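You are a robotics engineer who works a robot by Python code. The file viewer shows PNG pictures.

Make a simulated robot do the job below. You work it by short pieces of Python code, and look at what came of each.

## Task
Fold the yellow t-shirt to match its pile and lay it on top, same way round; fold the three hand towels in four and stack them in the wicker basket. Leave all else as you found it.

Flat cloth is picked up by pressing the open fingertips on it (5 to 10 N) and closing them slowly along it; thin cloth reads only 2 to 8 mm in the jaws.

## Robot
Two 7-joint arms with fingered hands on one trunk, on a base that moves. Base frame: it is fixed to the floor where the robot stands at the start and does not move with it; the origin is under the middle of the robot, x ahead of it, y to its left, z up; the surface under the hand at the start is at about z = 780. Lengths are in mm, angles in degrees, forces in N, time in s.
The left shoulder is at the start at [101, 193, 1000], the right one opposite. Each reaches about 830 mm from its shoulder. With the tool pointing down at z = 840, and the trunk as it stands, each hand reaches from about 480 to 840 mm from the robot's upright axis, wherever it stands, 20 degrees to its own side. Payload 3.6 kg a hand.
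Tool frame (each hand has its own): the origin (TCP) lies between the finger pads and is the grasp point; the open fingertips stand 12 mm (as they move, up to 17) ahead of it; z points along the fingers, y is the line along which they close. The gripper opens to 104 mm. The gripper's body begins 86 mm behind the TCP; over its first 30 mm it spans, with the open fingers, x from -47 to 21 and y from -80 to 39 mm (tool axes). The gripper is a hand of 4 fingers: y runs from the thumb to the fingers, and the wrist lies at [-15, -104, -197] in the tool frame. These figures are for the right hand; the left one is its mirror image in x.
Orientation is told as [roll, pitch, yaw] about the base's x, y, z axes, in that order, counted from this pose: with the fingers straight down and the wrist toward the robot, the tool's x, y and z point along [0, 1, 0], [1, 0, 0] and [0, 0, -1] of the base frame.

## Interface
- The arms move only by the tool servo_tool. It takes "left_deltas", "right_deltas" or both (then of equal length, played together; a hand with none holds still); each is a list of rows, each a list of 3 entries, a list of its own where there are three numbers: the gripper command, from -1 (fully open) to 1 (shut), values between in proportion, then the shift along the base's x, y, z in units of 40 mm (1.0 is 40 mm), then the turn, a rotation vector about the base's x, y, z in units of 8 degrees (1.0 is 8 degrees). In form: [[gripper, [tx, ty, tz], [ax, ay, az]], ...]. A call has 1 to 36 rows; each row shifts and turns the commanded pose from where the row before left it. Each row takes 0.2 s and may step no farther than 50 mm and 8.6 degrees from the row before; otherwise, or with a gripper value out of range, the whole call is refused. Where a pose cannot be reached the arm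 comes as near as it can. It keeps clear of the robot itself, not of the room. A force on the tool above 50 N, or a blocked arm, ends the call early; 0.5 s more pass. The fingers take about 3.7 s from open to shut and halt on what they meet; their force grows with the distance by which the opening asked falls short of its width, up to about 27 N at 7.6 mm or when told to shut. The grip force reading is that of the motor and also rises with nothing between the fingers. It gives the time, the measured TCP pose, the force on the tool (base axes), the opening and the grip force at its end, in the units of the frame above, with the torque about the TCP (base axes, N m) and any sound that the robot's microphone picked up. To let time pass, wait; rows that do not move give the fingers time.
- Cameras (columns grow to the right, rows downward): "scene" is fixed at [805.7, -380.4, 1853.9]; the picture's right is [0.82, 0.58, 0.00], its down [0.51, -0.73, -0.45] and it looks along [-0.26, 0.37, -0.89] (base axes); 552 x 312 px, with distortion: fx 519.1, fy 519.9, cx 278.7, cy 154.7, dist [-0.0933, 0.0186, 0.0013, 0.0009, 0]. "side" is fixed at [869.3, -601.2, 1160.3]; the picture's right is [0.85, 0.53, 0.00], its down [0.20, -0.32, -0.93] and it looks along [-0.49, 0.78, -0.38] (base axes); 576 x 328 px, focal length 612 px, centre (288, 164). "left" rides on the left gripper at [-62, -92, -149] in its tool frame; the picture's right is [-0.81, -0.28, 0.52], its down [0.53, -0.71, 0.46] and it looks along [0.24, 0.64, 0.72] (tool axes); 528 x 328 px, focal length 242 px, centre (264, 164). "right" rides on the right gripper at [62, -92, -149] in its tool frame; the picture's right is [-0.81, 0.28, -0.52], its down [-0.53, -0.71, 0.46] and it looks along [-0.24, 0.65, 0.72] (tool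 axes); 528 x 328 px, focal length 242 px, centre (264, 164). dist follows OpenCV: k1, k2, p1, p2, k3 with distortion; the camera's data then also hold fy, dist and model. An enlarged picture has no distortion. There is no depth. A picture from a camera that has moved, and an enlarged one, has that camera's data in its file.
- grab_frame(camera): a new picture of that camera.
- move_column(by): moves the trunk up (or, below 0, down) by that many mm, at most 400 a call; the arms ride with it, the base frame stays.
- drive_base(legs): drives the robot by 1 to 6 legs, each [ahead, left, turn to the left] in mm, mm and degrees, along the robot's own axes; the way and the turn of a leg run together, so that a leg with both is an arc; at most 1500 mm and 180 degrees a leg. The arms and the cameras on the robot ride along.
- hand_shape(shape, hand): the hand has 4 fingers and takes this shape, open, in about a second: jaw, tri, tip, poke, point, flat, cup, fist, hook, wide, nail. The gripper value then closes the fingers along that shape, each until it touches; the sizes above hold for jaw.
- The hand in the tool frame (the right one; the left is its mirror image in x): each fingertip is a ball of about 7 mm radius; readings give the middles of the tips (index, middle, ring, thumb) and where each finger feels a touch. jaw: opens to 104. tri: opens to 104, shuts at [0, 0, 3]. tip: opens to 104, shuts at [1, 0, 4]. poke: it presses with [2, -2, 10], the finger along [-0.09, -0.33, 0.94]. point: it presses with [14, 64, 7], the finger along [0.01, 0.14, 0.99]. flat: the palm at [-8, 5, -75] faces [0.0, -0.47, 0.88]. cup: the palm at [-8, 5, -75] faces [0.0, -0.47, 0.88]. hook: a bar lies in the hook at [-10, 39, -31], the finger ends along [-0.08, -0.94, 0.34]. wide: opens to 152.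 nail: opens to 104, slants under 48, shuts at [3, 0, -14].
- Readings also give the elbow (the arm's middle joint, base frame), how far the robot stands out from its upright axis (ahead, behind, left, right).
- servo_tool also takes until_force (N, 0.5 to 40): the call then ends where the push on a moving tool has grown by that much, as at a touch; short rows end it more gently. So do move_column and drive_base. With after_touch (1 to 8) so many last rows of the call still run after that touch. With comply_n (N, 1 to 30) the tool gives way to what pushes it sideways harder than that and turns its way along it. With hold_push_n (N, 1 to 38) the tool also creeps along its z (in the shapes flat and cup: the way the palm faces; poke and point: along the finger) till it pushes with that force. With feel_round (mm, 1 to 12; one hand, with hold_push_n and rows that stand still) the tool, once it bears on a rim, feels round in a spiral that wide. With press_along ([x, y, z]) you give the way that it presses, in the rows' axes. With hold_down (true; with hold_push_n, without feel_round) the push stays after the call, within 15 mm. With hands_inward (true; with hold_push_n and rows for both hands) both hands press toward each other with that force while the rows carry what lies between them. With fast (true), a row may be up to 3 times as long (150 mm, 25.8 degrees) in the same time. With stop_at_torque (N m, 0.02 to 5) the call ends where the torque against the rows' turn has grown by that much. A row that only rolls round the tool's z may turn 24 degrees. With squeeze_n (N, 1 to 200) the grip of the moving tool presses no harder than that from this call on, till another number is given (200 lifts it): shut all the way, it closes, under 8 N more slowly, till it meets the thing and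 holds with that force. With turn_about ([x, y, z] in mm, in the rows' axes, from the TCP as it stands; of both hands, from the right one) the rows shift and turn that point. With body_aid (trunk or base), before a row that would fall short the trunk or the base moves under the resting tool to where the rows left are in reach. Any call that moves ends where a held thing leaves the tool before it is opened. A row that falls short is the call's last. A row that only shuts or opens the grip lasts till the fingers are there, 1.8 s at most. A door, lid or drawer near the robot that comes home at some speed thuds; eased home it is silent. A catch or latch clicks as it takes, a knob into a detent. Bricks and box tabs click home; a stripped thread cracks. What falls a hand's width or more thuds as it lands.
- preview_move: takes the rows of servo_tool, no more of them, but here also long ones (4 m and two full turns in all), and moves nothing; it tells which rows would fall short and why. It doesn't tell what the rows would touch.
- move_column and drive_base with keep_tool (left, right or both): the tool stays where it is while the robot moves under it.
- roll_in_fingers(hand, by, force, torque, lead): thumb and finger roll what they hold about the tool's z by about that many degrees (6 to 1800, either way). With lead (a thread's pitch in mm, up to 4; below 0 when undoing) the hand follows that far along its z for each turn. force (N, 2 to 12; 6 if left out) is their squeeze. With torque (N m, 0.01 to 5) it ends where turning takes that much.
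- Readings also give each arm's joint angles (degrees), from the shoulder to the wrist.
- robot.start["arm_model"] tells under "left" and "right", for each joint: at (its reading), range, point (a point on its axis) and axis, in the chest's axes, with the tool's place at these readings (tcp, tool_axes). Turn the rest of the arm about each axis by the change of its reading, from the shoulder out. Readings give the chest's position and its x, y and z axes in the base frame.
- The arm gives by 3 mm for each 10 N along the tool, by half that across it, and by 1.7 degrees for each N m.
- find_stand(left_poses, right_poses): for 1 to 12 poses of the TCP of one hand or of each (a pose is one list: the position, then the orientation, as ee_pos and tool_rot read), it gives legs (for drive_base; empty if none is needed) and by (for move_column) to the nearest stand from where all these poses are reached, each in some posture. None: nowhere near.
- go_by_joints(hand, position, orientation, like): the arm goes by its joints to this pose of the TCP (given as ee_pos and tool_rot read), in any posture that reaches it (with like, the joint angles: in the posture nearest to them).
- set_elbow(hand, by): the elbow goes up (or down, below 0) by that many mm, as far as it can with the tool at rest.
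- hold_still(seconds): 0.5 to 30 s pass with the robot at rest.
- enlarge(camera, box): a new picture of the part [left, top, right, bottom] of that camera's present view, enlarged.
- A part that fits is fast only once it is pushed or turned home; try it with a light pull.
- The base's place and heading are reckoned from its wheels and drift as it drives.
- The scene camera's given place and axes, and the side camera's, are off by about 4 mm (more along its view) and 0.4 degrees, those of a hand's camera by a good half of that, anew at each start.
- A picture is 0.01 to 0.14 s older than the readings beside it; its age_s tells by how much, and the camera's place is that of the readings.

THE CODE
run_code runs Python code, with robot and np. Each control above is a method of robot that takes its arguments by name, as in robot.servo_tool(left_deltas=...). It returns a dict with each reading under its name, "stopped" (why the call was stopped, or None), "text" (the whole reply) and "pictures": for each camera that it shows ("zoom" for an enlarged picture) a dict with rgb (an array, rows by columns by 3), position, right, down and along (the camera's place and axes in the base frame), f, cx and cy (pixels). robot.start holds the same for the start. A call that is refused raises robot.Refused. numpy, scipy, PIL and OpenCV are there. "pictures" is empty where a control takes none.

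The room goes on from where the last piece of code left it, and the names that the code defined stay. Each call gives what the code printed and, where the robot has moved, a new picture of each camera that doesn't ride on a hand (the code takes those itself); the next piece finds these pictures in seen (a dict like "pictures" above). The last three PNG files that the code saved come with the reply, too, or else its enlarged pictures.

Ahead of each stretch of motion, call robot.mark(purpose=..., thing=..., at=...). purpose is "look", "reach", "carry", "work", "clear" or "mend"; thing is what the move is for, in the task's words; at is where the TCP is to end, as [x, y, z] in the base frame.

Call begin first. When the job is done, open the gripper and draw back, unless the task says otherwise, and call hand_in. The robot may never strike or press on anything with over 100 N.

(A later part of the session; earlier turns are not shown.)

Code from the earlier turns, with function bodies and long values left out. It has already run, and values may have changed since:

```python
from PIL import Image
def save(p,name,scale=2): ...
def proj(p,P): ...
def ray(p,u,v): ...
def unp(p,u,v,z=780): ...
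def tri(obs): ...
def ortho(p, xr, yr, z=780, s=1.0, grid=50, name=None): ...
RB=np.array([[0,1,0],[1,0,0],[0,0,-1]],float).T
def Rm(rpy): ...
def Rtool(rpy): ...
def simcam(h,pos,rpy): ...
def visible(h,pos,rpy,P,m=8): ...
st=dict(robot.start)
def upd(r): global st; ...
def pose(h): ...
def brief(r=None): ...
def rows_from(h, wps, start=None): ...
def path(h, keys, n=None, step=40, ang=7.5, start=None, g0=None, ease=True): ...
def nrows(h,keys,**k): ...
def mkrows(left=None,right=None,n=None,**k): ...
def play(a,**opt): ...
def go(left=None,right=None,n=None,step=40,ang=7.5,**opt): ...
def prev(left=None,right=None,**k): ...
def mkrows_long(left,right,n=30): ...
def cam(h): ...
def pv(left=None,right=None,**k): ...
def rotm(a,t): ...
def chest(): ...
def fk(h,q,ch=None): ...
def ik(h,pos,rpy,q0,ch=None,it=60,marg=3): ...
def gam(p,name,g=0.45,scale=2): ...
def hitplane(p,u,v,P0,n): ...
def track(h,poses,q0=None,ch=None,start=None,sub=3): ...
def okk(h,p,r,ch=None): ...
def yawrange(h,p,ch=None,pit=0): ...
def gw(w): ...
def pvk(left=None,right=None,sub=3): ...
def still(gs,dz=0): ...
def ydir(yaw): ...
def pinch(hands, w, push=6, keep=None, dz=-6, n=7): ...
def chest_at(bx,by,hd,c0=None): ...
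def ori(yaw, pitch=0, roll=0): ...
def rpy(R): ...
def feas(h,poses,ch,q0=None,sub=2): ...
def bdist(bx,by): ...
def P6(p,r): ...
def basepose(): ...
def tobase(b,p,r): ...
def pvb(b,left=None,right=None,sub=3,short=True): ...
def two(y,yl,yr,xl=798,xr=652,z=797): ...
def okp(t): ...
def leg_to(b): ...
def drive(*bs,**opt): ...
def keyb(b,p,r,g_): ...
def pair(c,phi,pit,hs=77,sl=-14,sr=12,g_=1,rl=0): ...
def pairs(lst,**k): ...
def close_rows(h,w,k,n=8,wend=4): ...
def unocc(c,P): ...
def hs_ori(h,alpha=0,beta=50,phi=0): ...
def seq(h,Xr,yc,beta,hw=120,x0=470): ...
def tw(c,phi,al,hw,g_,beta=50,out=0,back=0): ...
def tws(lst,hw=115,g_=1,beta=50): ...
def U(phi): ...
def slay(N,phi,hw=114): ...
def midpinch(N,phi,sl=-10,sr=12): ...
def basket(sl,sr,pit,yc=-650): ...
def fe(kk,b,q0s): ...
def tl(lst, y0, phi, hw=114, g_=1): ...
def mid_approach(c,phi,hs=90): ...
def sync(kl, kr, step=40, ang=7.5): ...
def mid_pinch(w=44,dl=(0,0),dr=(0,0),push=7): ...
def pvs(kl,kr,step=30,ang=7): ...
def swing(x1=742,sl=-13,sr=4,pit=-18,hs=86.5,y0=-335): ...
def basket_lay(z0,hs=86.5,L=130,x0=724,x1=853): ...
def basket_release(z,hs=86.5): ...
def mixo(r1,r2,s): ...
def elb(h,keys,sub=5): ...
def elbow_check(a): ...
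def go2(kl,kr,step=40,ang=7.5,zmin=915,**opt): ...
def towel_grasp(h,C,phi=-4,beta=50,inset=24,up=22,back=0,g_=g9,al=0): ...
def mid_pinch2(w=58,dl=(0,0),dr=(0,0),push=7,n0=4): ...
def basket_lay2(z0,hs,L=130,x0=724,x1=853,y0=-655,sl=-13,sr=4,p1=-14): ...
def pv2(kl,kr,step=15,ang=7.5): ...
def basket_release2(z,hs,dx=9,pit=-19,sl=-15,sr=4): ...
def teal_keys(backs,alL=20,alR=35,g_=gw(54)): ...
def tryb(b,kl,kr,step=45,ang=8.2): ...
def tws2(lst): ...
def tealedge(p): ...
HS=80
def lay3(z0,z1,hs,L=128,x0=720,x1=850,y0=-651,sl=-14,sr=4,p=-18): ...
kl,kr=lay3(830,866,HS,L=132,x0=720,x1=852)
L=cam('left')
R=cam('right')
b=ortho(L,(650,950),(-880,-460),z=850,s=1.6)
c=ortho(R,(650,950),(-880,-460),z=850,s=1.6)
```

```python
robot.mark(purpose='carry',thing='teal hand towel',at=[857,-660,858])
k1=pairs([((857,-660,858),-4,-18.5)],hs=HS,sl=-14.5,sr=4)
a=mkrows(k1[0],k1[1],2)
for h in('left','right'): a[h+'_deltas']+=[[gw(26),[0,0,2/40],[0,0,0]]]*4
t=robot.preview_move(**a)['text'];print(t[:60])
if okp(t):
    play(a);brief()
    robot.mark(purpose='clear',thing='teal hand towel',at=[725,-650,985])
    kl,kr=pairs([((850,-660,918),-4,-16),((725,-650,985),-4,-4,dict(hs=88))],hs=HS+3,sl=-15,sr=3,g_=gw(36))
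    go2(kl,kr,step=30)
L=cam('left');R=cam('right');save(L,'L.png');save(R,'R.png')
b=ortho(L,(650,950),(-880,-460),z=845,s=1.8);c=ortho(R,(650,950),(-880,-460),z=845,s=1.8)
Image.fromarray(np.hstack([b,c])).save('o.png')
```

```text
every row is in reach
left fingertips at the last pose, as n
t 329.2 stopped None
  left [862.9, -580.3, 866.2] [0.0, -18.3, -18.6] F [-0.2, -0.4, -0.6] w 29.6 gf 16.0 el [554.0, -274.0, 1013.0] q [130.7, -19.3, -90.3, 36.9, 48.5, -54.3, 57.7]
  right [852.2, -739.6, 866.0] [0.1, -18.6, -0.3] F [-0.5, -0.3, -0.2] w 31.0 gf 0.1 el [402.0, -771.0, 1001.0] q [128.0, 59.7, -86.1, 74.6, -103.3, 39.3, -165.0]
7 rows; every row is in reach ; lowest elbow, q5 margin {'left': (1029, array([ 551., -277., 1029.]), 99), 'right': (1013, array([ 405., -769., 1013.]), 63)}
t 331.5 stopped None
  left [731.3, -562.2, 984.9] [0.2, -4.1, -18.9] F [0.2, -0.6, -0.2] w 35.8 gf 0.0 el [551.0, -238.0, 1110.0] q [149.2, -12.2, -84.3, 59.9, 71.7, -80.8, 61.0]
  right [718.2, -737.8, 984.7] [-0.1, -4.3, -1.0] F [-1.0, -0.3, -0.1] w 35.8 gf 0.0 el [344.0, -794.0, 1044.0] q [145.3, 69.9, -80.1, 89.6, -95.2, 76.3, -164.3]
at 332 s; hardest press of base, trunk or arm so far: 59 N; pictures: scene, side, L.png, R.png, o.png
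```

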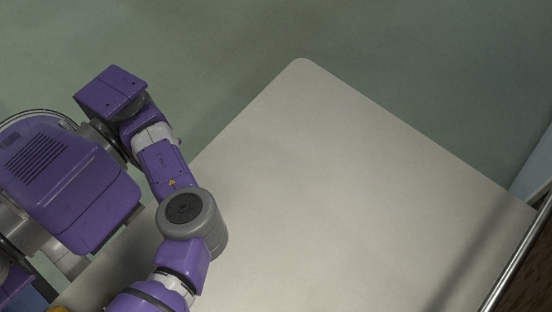

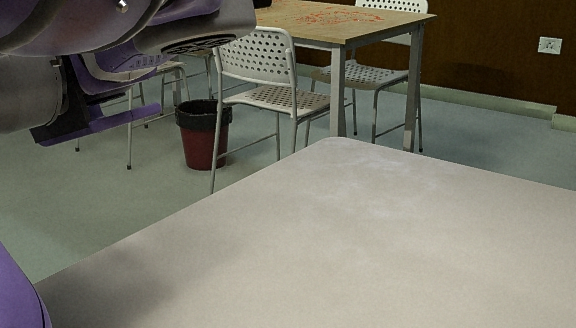

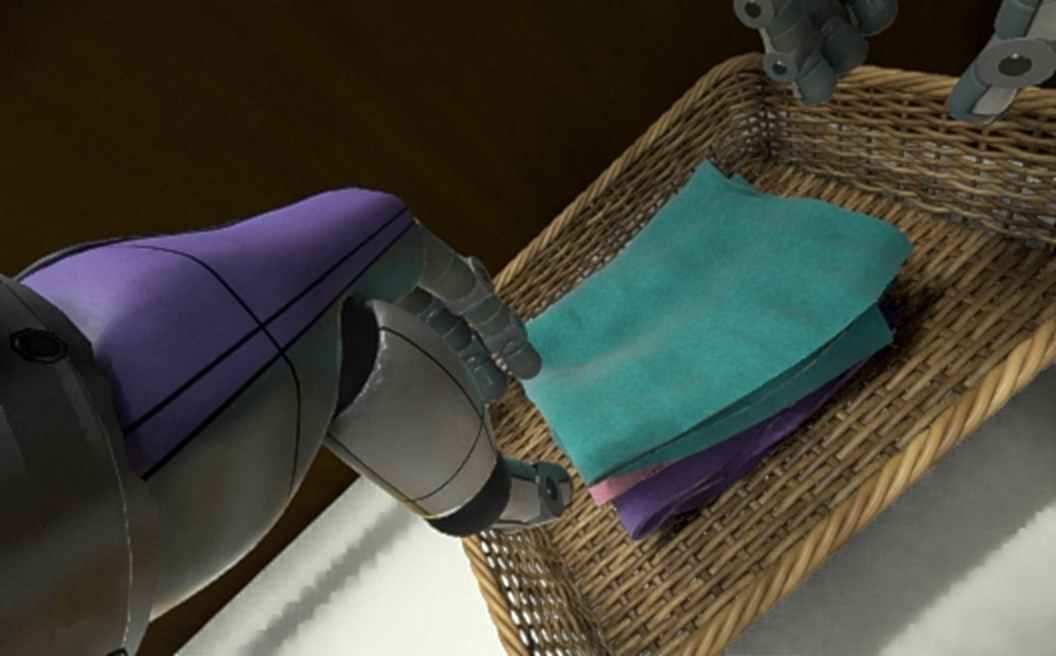

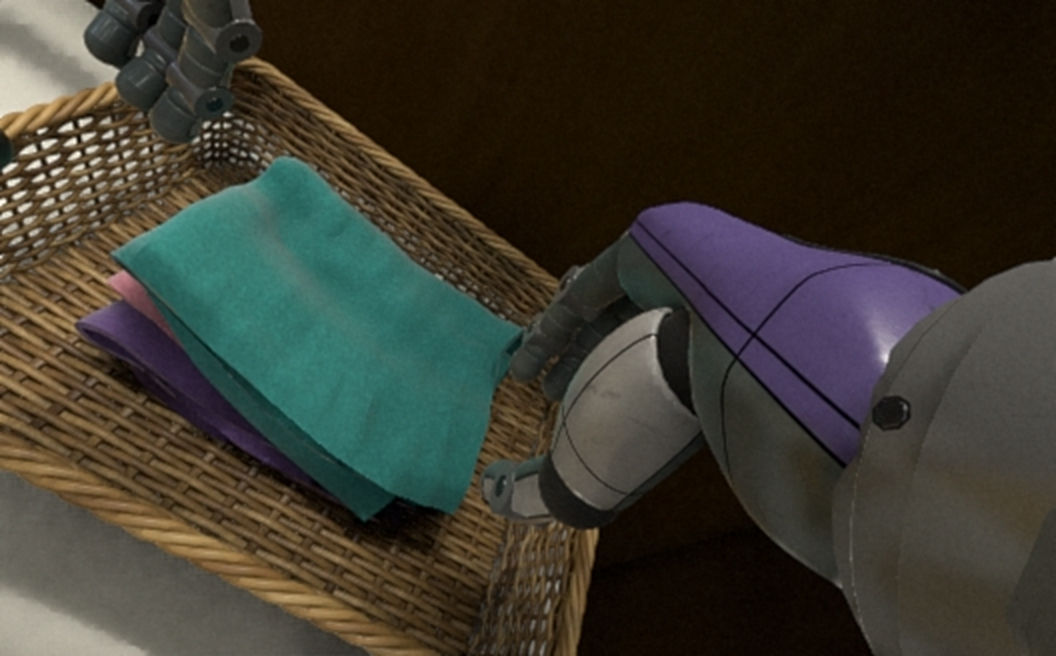

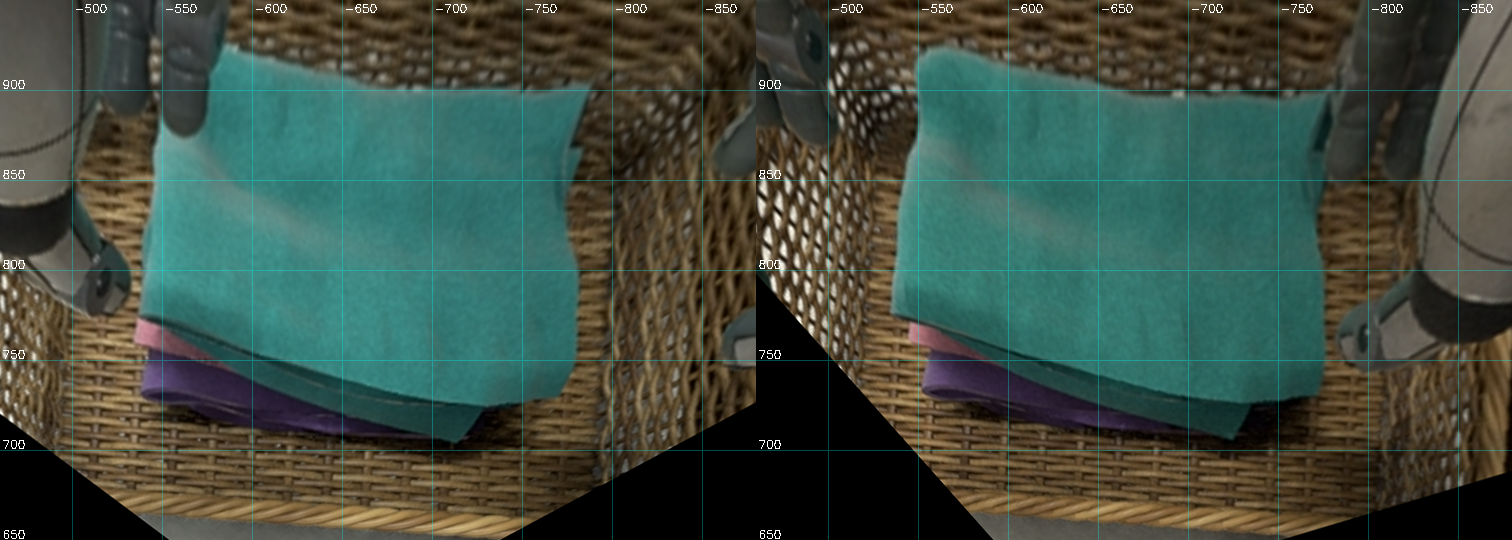

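```python
Lk,Rk=L,R
for n,a,b in [('top NR',(914,245),(452,514)),('inner NR',(892,343),(365,520)),('NL',(590,486),(111,255)),('FR',(707,159),(524,329)),('pink NL',(597,507),(108,280)),('purple NL',(635,540),(76,327)),('inner cross',(878,305),(396,497))]:
    X,e=tri([(L,a[0]/2,a[1]/2),(R,b[0]/2,b[1]/2)]);print(n,X.round(),np.round(e,1))
z1=robot.enlarge(camera='left',box=[330,70,490,230])['pictures']['zoom']
z2=robot.enlarge(camera='right',box=[130,150,290,280])['pictures']['zoom']
gam(z1,'z1.png');gam(z2,'z2.png')
```

```text
top NR [ 732. -772.  843.] [0. 0.]
inner NR [ 720. -733.  799.] [1.5 1.5]
NL [ 770. -540.  854.] [0.6 0.6]
FR [ 872. -768.  873.] [0.7 0.7]
pink NL [ 783. -526.  803.] [0.3 0.3]
purple NL [ 755. -529.  788.] [0.6 0.6]
inner cross [ 732. -740.  823.] [1.4 1.4]
at 332 s; hardest press of base, trunk or arm so far: 59 N; pictures: z1.png, z2.png
```

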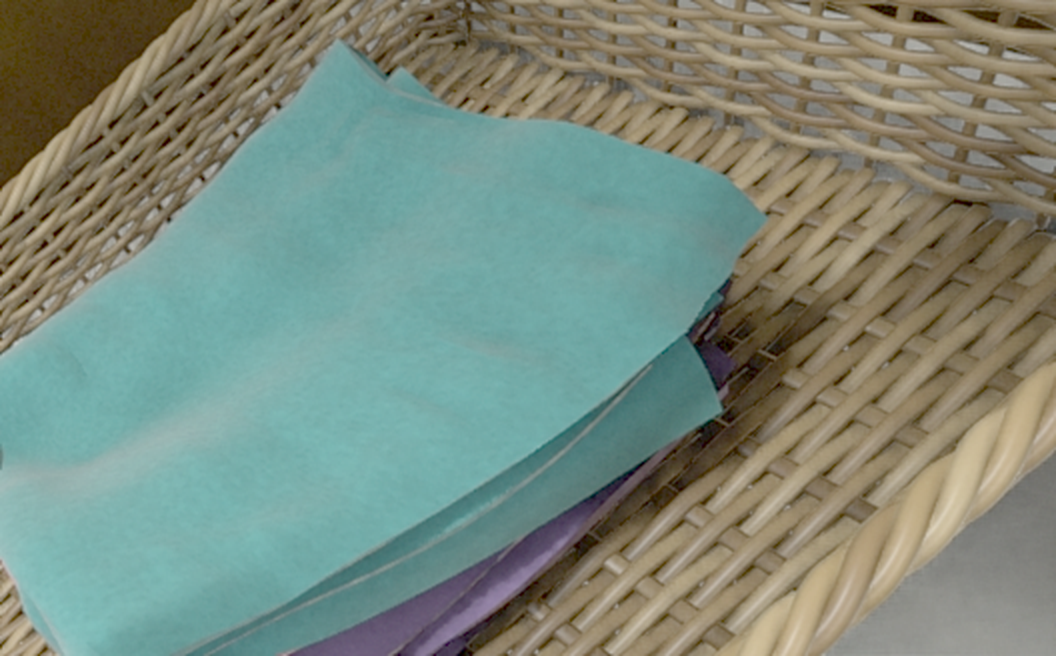

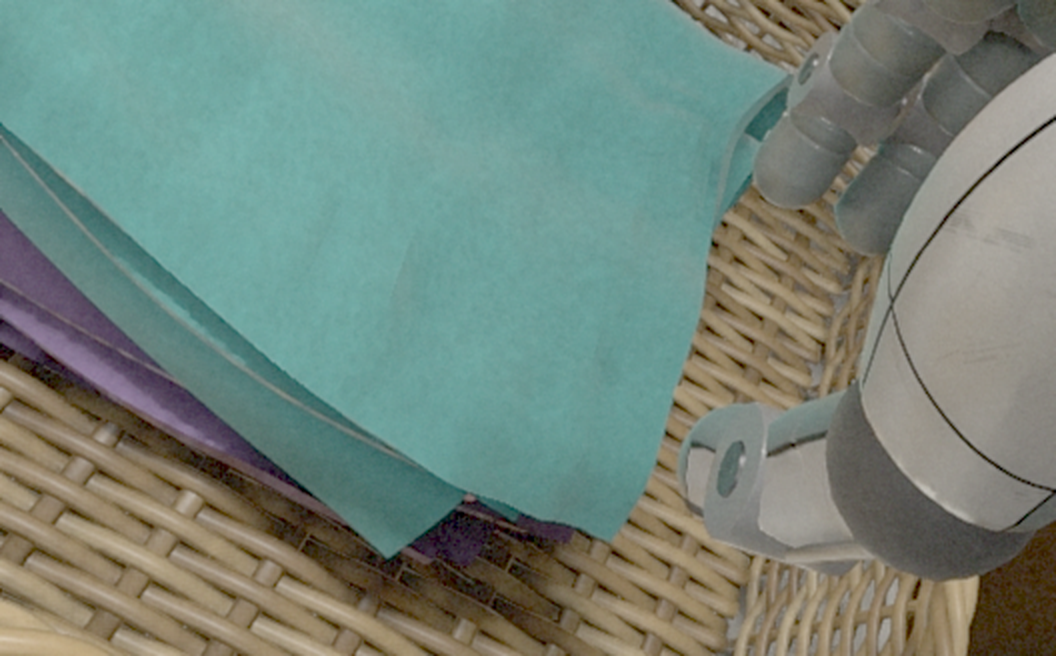

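```python
def vis(h,p,r,pts):
    Rr=Rm(r)@RB;s=-1 if h=='left' else 1
    pos=np.array(p)+Rr@np.array([62*s,-92,-149.])
    c=(L if h=='left' else R);R0=Rm(pose(h)[1])@RB
    T=Rr@R0.T
    q=dict(c);q['position']=pos
    for k in('right','down','along'):q[k]=T@np.array(c[k])
    return (proj(q,np.array(pts,float))*2).round()
pts=[(335,-478,830),(335,-685,830),(578,-478,830),(578,-685,830),(455,-580,845)]
for pl,rl,pr,rr in [((540,-470,1010),(0,5,-35),(500,-720,1010),(0,5,-10)),((500,-440,1020),(0,10,-40),(460,-720,1020),(0,10,-10)),((560,-470,1010),(0,0,-30),(420,-720,1020),(0,0,-10)),((560,-470,1010),(0,0,-30),(440,-700,1030),(0,15,-10))]:
    kl=[(np.array(pl,float),rl,gw(80))];kr=[(np.array(pr,float),rr,gw(80))]
    print(pv2(kl,kr,step=35));print(vis('left',pl,rl,pts).tolist(),vis('right',pr,rr,pts).tolist())
```

```text
("left hand would fall short: row 6, 7 (row 6: the arm would meet the robot's body; short by 31.0 mm and 3.0 degrees; the last pose is in reach with the trunk moved by 50.0 mm; with body_aid the robot looks for a place fro", {'left': (1117, array([ 557., -216., 1117.]), 75), 'right': (1016, array([ 224., -812., 1016.]), 69)})
[[1121.0, 723.0], [1262.0, 289.0], [620.0, 449.0], [741.0, 208.0], [877.0, 382.0]] [[-496.0, 793.0], [208.0, 823.0], [42.0, 234.0], [382.0, 365.0], [105.0, 493.0]]
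("left hand would fall short: row 6, 7, 8 (row 6: the arm would meet the robot's body; short by 33.0 mm and 3.0 degrees; the last pose is in reach with the trunk moved by 100.0 mm; with body_aid the robot looks for a place", {'left': (1117, array([ 557., -215., 1117.]), 66), 'right': (1016, array([ 219., -811., 1016.]), 70)})
[[975.0, 526.0], [1066.0, 184.0], [580.0, 381.0], [669.0, 158.0], [787.0, 292.0]] [[-245.0, 592.0], [268.0, 669.0], [109.0, 175.0], [409.0, 304.0], [175.0, 400.0]]
("left hand would fall short: row 9, 10 (row 9: the arm would meet the robot's body; short by 20.0 mm and 1.0 degrees; the last pose is in reach with the trunk moved by 50.0 mm; with body_aid the robot looks for a place fr", {'left': (1115, array([ 555., -222., 1115.]), 80), 'right': (983, array([ 168., -803.,  983.]), 69)})
[[1262.0, 897.0], [1475.0, 380.0], [658.0, 482.0], [810.0, 237.0], [959.0, 441.0]] [[-297.0, 570.0], [265.0, 657.0], [110.0, 179.0], [397.0, 306.0], [174.0, 381.0]]
("left hand would fall short: row 8, 9 (row 8: the arm would meet the robot's body; short by 20.0 mm and 1.0 degrees; the last pose is in reach with the trunk moved by 50.0 mm; with body_aid the robot looks for a place fro", {'left': (1115, array([ 556., -221., 1115.]), 80), 'right': (1015, array([ 223., -812., 1015.]), 70)})
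[[1262.0, 897.0], [1475.0, 380.0], [658.0, 482.0], [810.0, 237.0], [959.0, 441.0]] [[-75.0, 513.0], [331.0, 598.0], [179.0, 154.0], [450.0, 277.0], [247.0, 363.0]]
at 332 s; hardest press of base, trunk or arm so far: 59 N; pictures: scene, side
```

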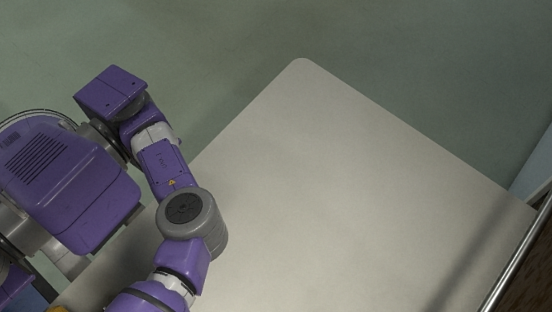

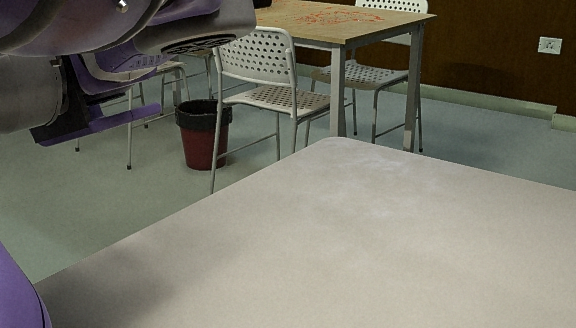

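```python
for pl,rl,pr,rr in [((540,-360,1030),(0,15,-35),(450,-640,1040),(0,15,-15)),((520,-330,1040),(0,20,-40),(440,-630,1050),(0,18,-20)),((500,-330,1040),(0,12,-45),(430,-620,1050),(0,12,-20)),((540,-380,1040),(0,22,-35),(450,-650,1050),(0,20,-25))]:
    kl=[(np.array(pl,float),rl,gw(80))];kr=[(np.array(pr,float),rr,gw(80))]
    print(pv2(kl,kr,step=35));print(vis('left',pl,rl,pts).tolist(),vis('right',pr,rr,pts).tolist())
```

```text
("left hand would fall short: row 7, 8, 9 (row 7: the arm would meet the robot's body; short by 29.0 mm and 3.0 degrees; the last pose is in reach with the trunk moved by 100.0 mm; with body_aid the robot looks for a place", {'left': (1117, array([ 559., -211., 1117.]), 60), 'right': (1045, array([ 330., -798., 1045.]), 69)})
[[1087.0, 425.0], [1226.0, 89.0], [665.0, 285.0], [772.0, 56.0], [905.0, 195.0]] [[67.0, 590.0], [426.0, 624.0], [238.0, 221.0], [495.0, 311.0], [329.0, 418.0]]
("left hand would fall short: row 7, 8, 9, 10 (row 7: the arm would meet the robot's body; short by 11.0 mm and 1.0 degrees; the last pose is in reach with the trunk moved by 100.0 mm; with body_aid the robot looks for a p", {'left': (1117, array([ 558., -211., 1117.]), 53), 'right': (1045, array([ 332., -797., 1045.]), 69)})
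[[1001.0, 309.0], [1097.0, 3.0], [629.0, 229.0], [709.0, 3.0], [837.0, 122.0]] [[131.0, 572.0], [458.0, 582.0], [244.0, 217.0], [501.0, 286.0], [351.0, 401.0]]
("left hand would fall short: row 6, 7, 8, 9, 10 (row 6: the arm would meet the robot's body; short by 32.0 mm and 3.0 degrees; the last pose is in reach with the trunk moved by 150.0 mm; with body_aid the robot looks for ", {'left': (1117, array([ 560., -208., 1117.]), 55), 'right': (1044, array([ 329., -798., 1044.]), 69)})
[[978.0, 310.0], [1023.0, 31.0], [614.0, 265.0], [674.0, 65.0], [796.0, 152.0]] [[121.0, 600.0], [462.0, 602.0], [244.0, 236.0], [495.0, 304.0], [352.0, 416.0]]
("left hand would fall short: row 8, 9 (row 8: the arm would meet the robot's body; short by 29.0 mm and 3.0 degrees; the last pose is in reach with the trunk moved by 100.0 mm; with body_aid the robot looks for a place fr", {'left': (1117, array([ 557., -216., 1117.]), 57), 'right': (1046, array([ 331., -797., 1046.]), 69)})
[[1013.0, 419.0], [1159.0, 102.0], [638.0, 283.0], [744.0, 45.0], [866.0, 200.0]] [[111.0, 601.0], [448.0, 580.0], [193.0, 227.0], [472.0, 277.0], [322.0, 410.0]]
at 332 s; hardest press of base, trunk or arm so far: 59 N; pictures: scene, side
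```

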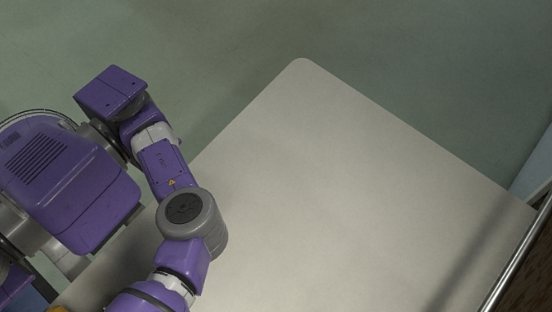

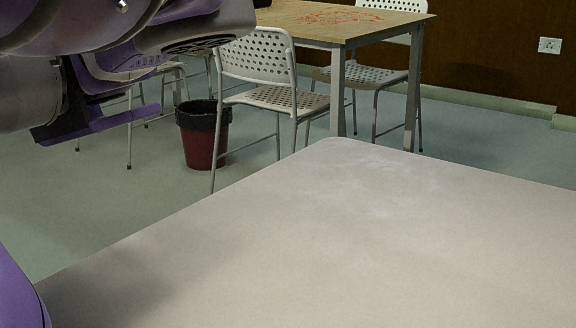

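```python
pr,rr=(450,-635,1040),(0,14,-15)
for pl,rl in [((620,-400,1020),(0,15,-40)),((590,-380,1010),(0,15,-50)),((600,-360,1020),(0,20,-45)),((560,-340,1000),(0,15,-55)),((640,-400,1030),(0,20,-50))]:
    kl=[(np.array(pl,float),rl,gw(90))];kr=[(np.array(pr,float),rr,gw(90))]
    print(pv2(kl,kr,step=35));print(vis('left',pl,rl,pts).tolist(),vis('right',pr,rr,pts).tolist())
```

```text
('right hand would fall short: row 9 (row 9: joint 1, 6 at its end (1 is at the shoulder); short by 28.0 mm and 2.0 degrees; another posture of the arm reaches the last pose; with body_aid the robot looks for a place from ', {'left': (1114, array([ 557., -217., 1114.]), 68), 'right': (1045, array([ 317., -801., 1045.]), 69)})
[[1308.0, 529.0], [1399.0, 116.0], [739.0, 361.0], [830.0, 96.0], [1026.0, 253.0]] [[71.0, 599.0], [431.0, 631.0], [242.0, 228.0], [498.0, 316.0], [333.0, 424.0]]
('right hand would fall short: row 9 (row 9: joint 1, 6 at its end (1 is at the shoulder); short by 28.0 mm and 2.0 degrees; another posture of the arm reaches the last pose; with body_aid the robot looks for a place from ', {'left': (1112, array([ 572.,  -67., 1112.]), 64), 'right': (1045, array([ 317., -801., 1045.]), 69)})
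[[1187.0, 358.0], [1177.0, 2.0], [680.0, 312.0], [720.0, 65.0], [906.0, 165.0]] [[71.0, 599.0], [431.0, 631.0], [242.0, 228.0], [498.0, 316.0], [333.0, 424.0]]
('right hand would fall short: row 9 (row 9: joint 1, 6 at its end (1 is at the shoulder); short by 28.0 mm and 2.0 degrees; another posture of the arm reaches the last pose; with body_aid the robot looks for a place from ', {'left': (1115, array([ 559., -213., 1115.]), 62), 'right': (1045, array([ 317., -801., 1045.]), 69)})
[[1185.0, 349.0], [1242.0, -12.0], [700.0, 275.0], [764.0, 18.0], [945.0, 141.0]] [[71.0, 599.0], [431.0, 631.0], [242.0, 228.0], [498.0, 316.0], [333.0, 424.0]]
("left hand would fall short: row 8, 9 (row 8: the arm would meet the robot's body; short by 10.0 mm and 2.0 degrees; the last pose is in reach with the trunk moved by 50.0 mm; with body_aid the robot looks for a place fro", {'left': (1103, array([ 565.,  -26., 1103.]), 60), 'right': (1045, array([ 317., -801., 1045.]), 69)})
[[1077.0, 236.0], [1041.0, -69.0], [629.0, 255.0], [651.0, 29.0], [820.0, 95.0]] [[71.0, 599.0], [431.0, 631.0], [242.0, 228.0], [498.0, 316.0], [333.0, 424.0]]
('right hand would fall short: row 9 (row 9: joint 1, 6 at its end (1 is at the shoulder); short by 28.0 mm and 2.0 degrees; another posture of the arm reaches the last pose; with body_aid the robot looks for a place from ', {'left': (1114, array([ 557., -219., 1114.]), 65), 'right': (1045, array([ 317., -801., 1045.]), 69)})
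[[1256.0, 393.0], [1259.0, 24.0], [738.0, 333.0], [774.0, 69.0], [979.0, 189.0]] [[71.0, 599.0], [431.0, 631.0], [242.0, 228.0], [498.0, 316.0], [333.0, 424.0]]
at 332 s; hardest press of base, trunk or arm so far: 59 N; pictures: scene, side
```

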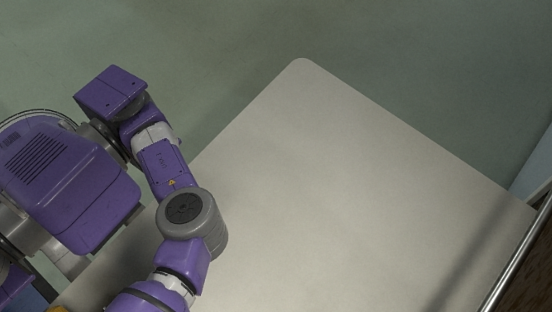

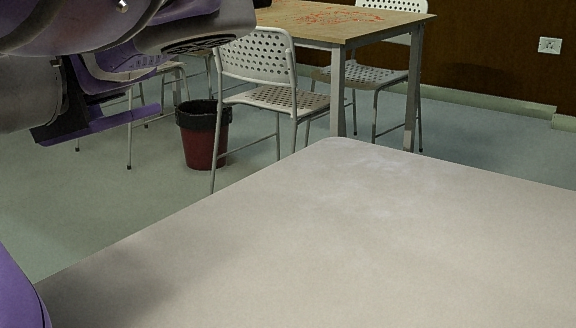

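```python
sh=np.array([-210,90,0.])
pl,rl,pr,rr=np.array([640,-505,1015.]),(0,7,-32),np.array([620,-735,1015.]),(0,7,-8)
kl=[(pl,rl,-1)];kr=[(pr,rr,-1)]
print(pv2(kl,kr,step=18));print(vis('left',pl+sh,rl,pts).tolist(),vis('right',pr+sh,rr,pts).tolist())
robot.mark(purpose='clear',thing='teal hand towel',at=[630,-620,1015])
r=go2(kl,kr,step=14,zmin=960)
if r is not None:
    L1=cam('left');R1=cam('right');save(L1,'L.png');save(R1,'R.png')
```

```text
('every row is in reach', {'left': (1114, array([ 554., -227., 1114.]), 78), 'right': (1046, array([ 339., -795., 1046.]), 69)})
[[858.0, 472.0], [1009.0, 174.0], [547.0, 322.0], [661.0, 128.0], [735.0, 254.0]] [[25.0, 520.0], [413.0, 616.0], [268.0, 185.0], [507.0, 305.0], [335.0, 377.0]]
9 rows; every row is in reach ; lowest elbow, q5 margin {'left': (1113, array([ 553., -229., 1113.]), 78), 'right': (1045, array([ 340., -795., 1045.]), 69)}
t 333.8 stopped None
  left [640.0, -504.3, 1015.2] [0.1, 7.0, -32.0] F [0.3, -0.6, 0.5] w 97.7 gf 0.0 el [556.0, -172.0, 1144.0] q [154.5, 0.0, -80.1, 79.4, 89.8, -87.1, 56.1]
  right [620.2, -735.3, 1015.3] [0.2, 7.1, -7.7] F [-1.1, -0.1, -0.4] w 94.7 gf 0.0 el [313.0, -801.0, 1055.0] q [154.7, 74.5, -79.7, 97.2, -90.7, 97.7, -155.7]
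at 334 s; hardest press of base, trunk or arm so far: 59 N; pictures: scene, side, L.png, R.png
```

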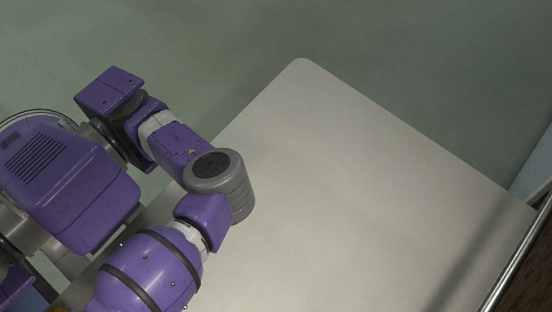

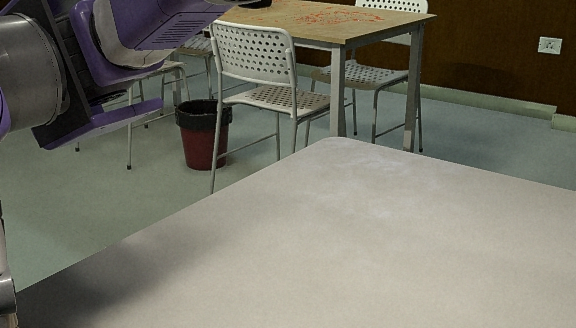

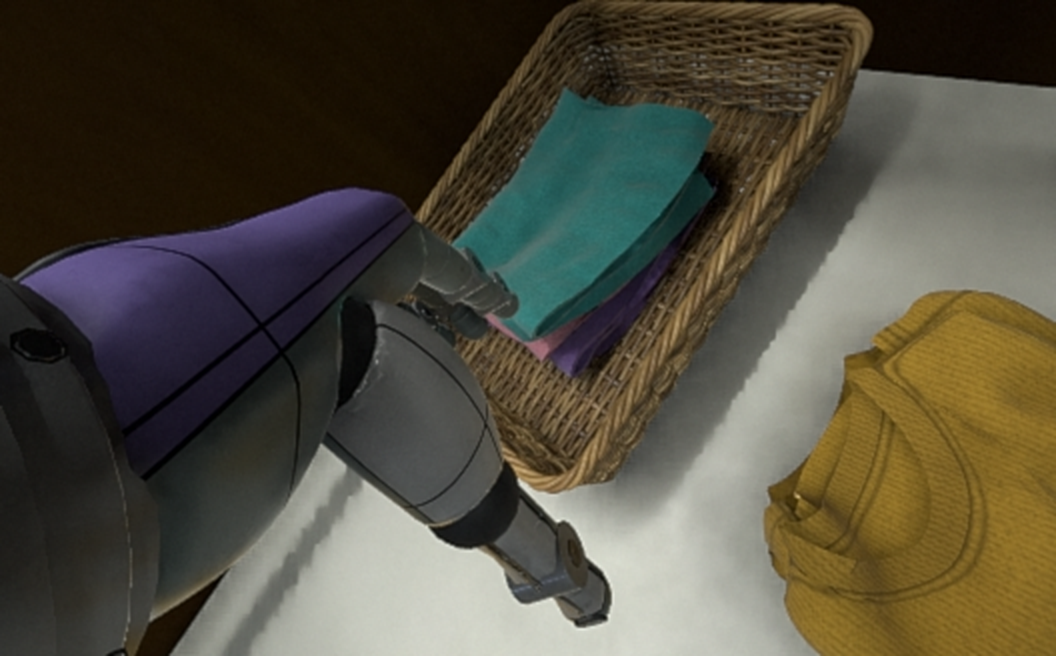

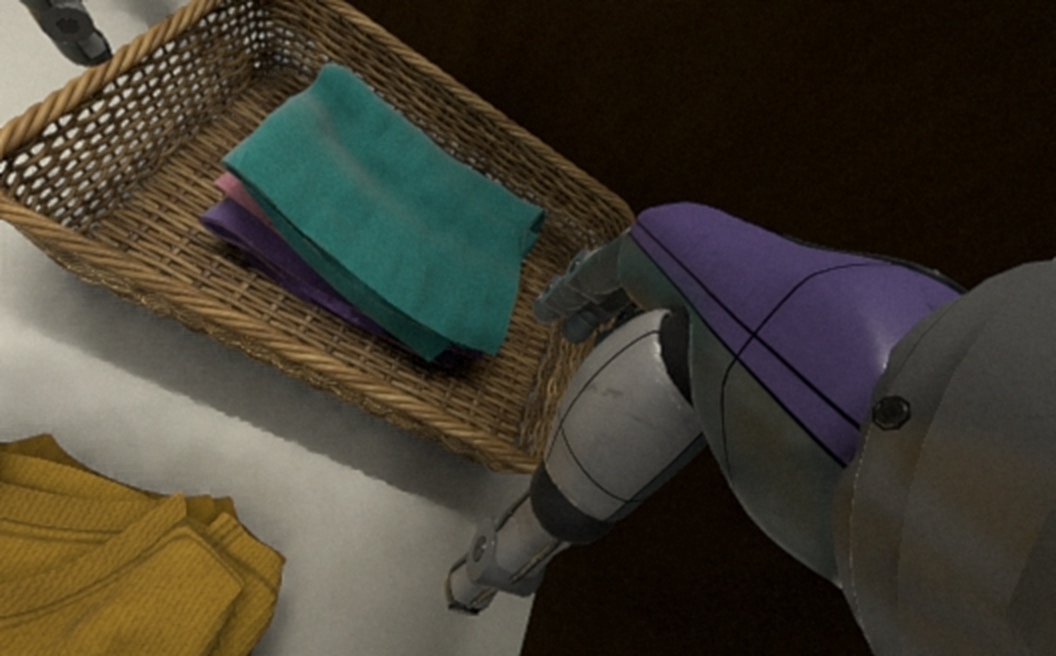

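```python
robot.mark(purpose='clear',thing='hand towels',at=[420,-530,1015])
drive((-45,-205,-5.6))
L=cam('left');R=cam('right');gam(L,'L.png');gam(R,'R.png')
b=ortho(L,(280,640),(-760,-400),z=835,s=2);c=ortho(R,(280,640),(-760,-400),z=835,s=2)
Image.fromarray(np.hstack([b,c])).save('o.png')
```

```text
t 336.8 stopped None
  left [434.1, -410.6, 1015.3] [0.1, 7.0, -32.0] F [-0.2, -0.5, 0.3] w 98.0 gf 0.0 el [350.0, -79.0, 1144.0] q [154.5, -0.1, -80.1, 79.3, 89.8, -87.1, 56.0]
  right [414.3, -641.1, 1015.5] [0.1, 7.1, -7.7] F [-1.6, 0.0, -0.1] w 94.6 gf 0.1 el [107.0, -707.0, 1054.9] q [154.7, 74.5, -79.7, 97.2, -90.7, 97.7, -155.7]
base [-40.4, -208.0, -5.8] [43.0, -212.2, 1012.3]
at 337 s; hardest press of base, trunk or arm so far: 59 N; pictures: scene, side, L.png, R.png, o.png
```

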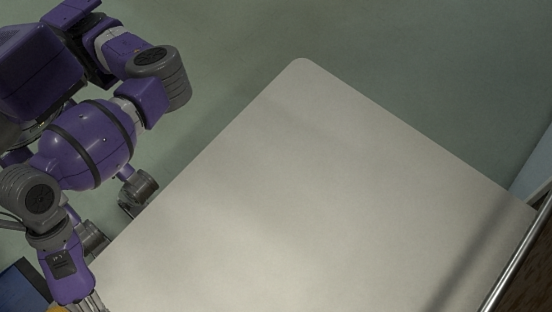

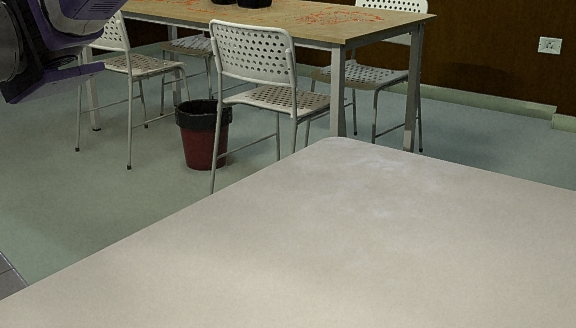

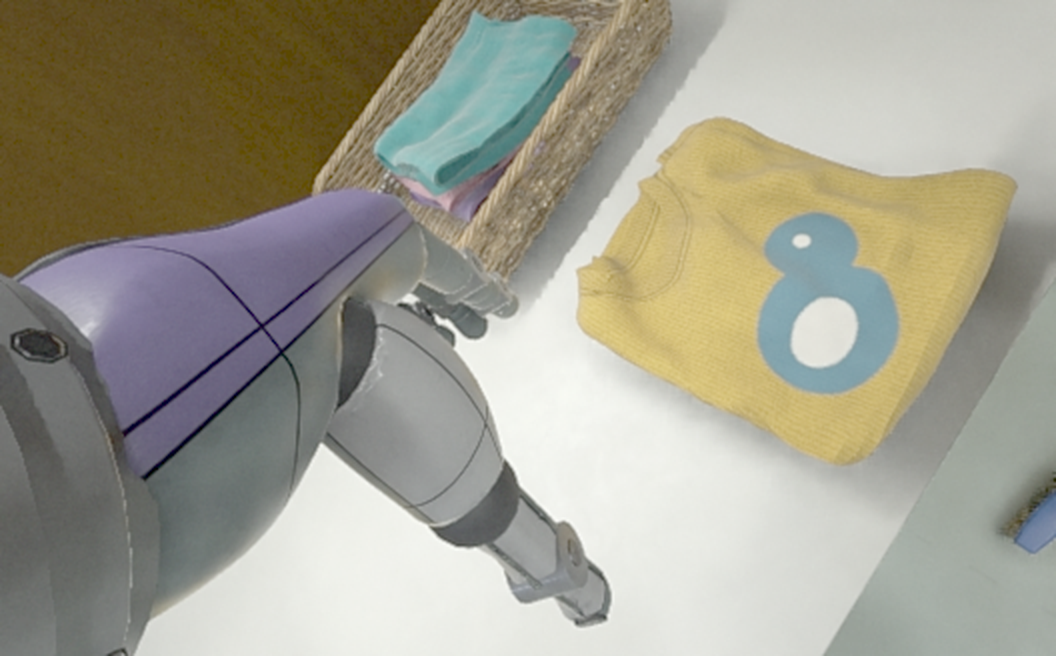

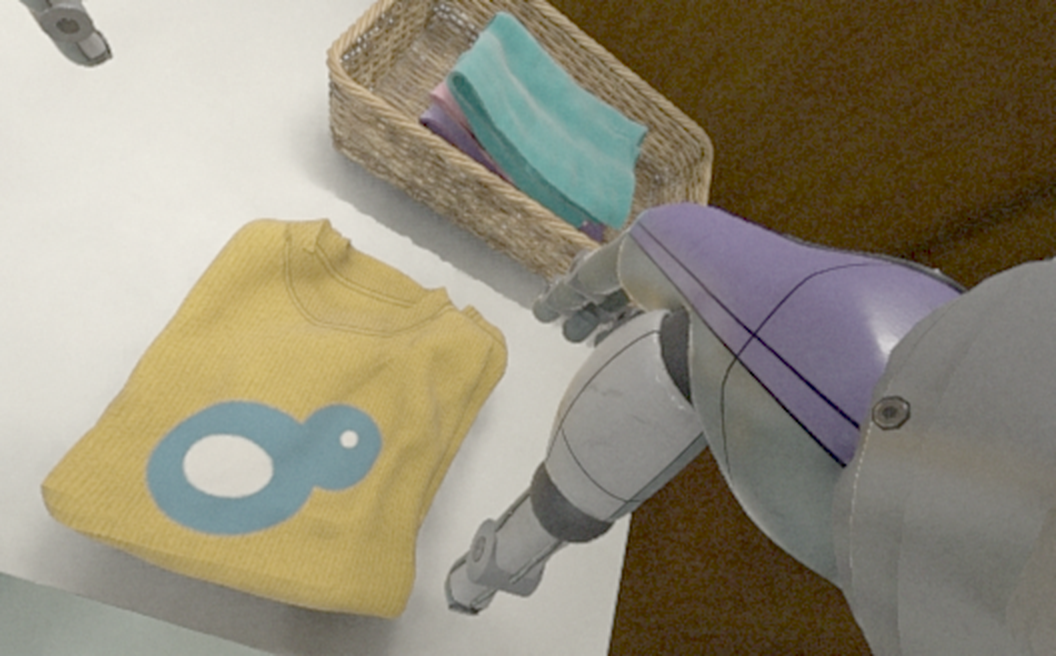

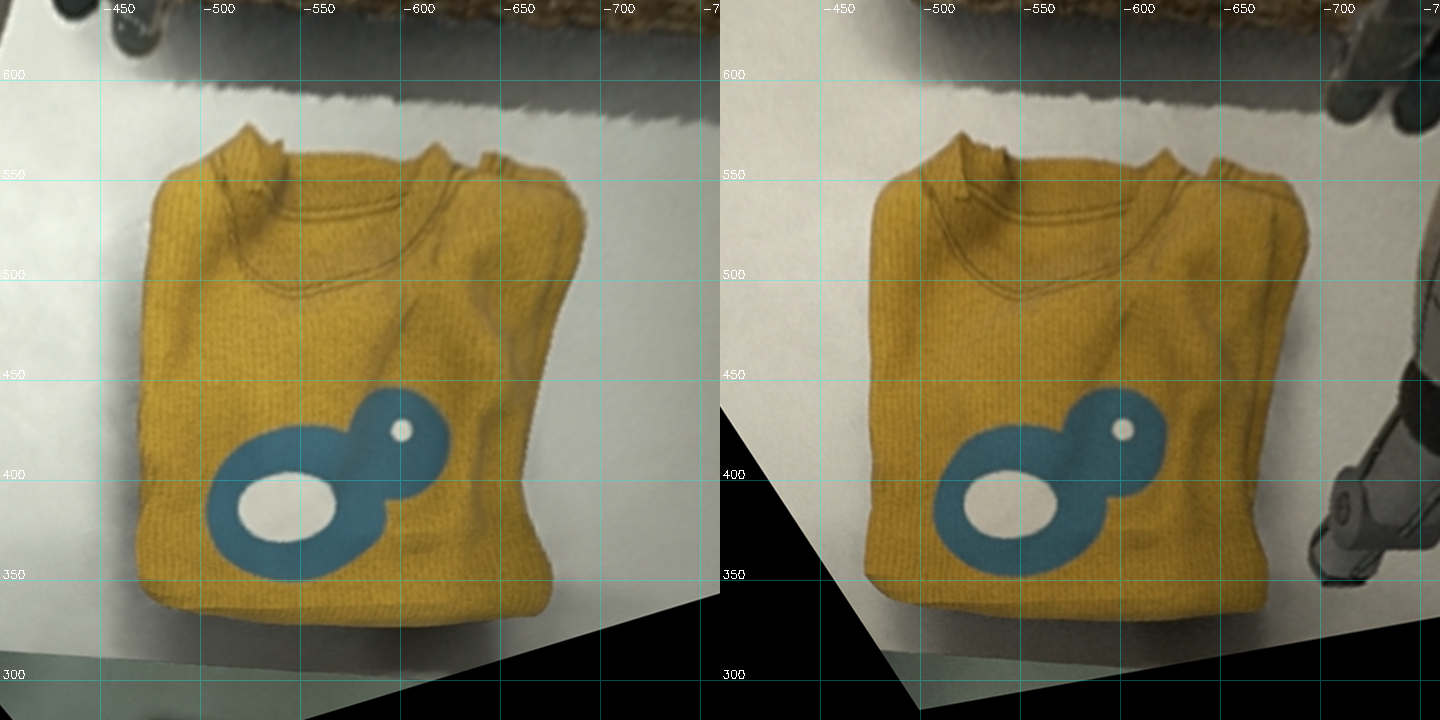

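```python
print('spot',tri([(L,802/2,241/2),(R,349/2,439/2)]),tri([(L,825/2,332/2),(R,228/2,465/2)]))
b=ortho(L1,(620,980),(-920,-430),z=880,s=1.4);c=ortho(R1,(620,980),(-920,-430),z=880,s=1.4)
Image.fromarray(np.hstack([b,c])).save('o.png')
z1=robot.enlarge(camera='right',box=[155,0,365,135])['pictures']['zoom'];gam(z1,'z1.png')
z2=robot.enlarge(camera='left',box=[160,0,340,125])['pictures']['zoom'];gam(z2,'z2.png')
print(st['text'][-200:])
```

```text
spot (array([ 425.4, -601.3,  834. ]), [0.3400475114630621, 0.3400475114628911]) (array([ 387.1, -543.9,  834.3]), [1.1204707536489995, 1.120470753649076])
]
chest position: [43.0, -212.2, 1012.3]
chest axes: [[0.7851, -0.0783, -0.6145], [0.0992, 0.9951, -0.0001], [0.6114, -0.0608, 0.7889]]
hardest press of base, trunk or arm so far: 59 N
stops so far: 2
at 340 s; hardest press of base, trunk or arm so far: 59 N; pictures: o.png, z1.png, z2.png
```

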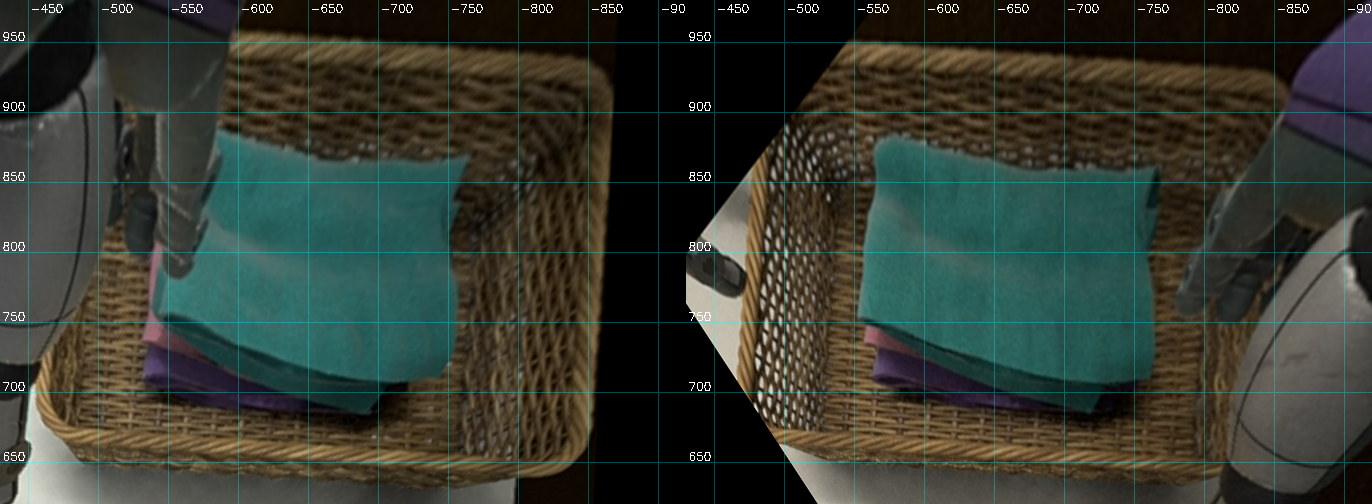

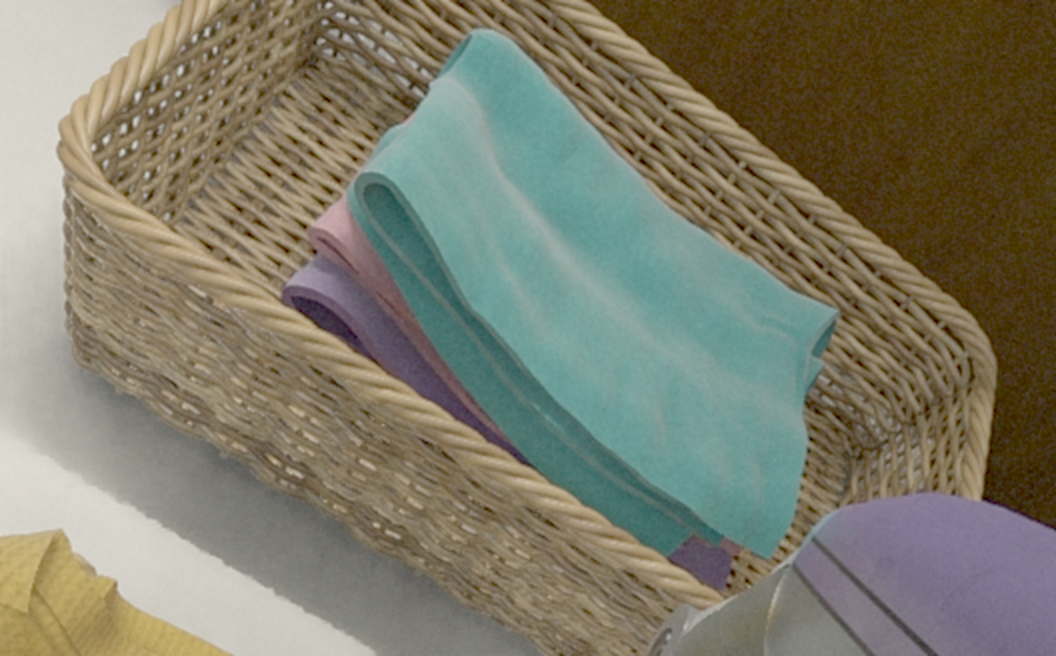

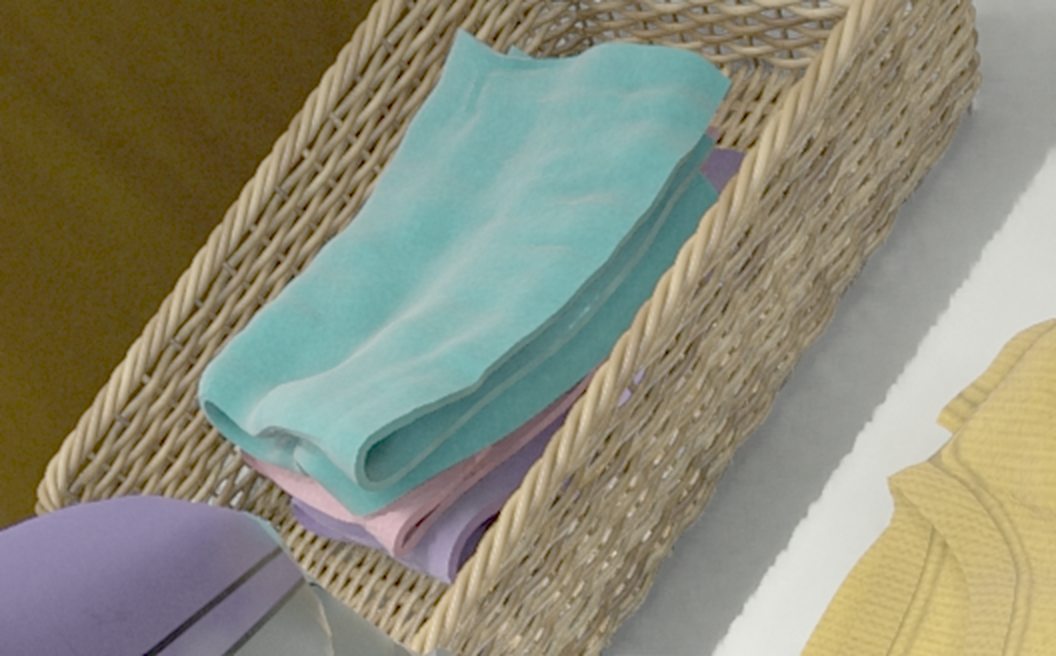

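Request:
hand_in()

```text
Handed in.
```

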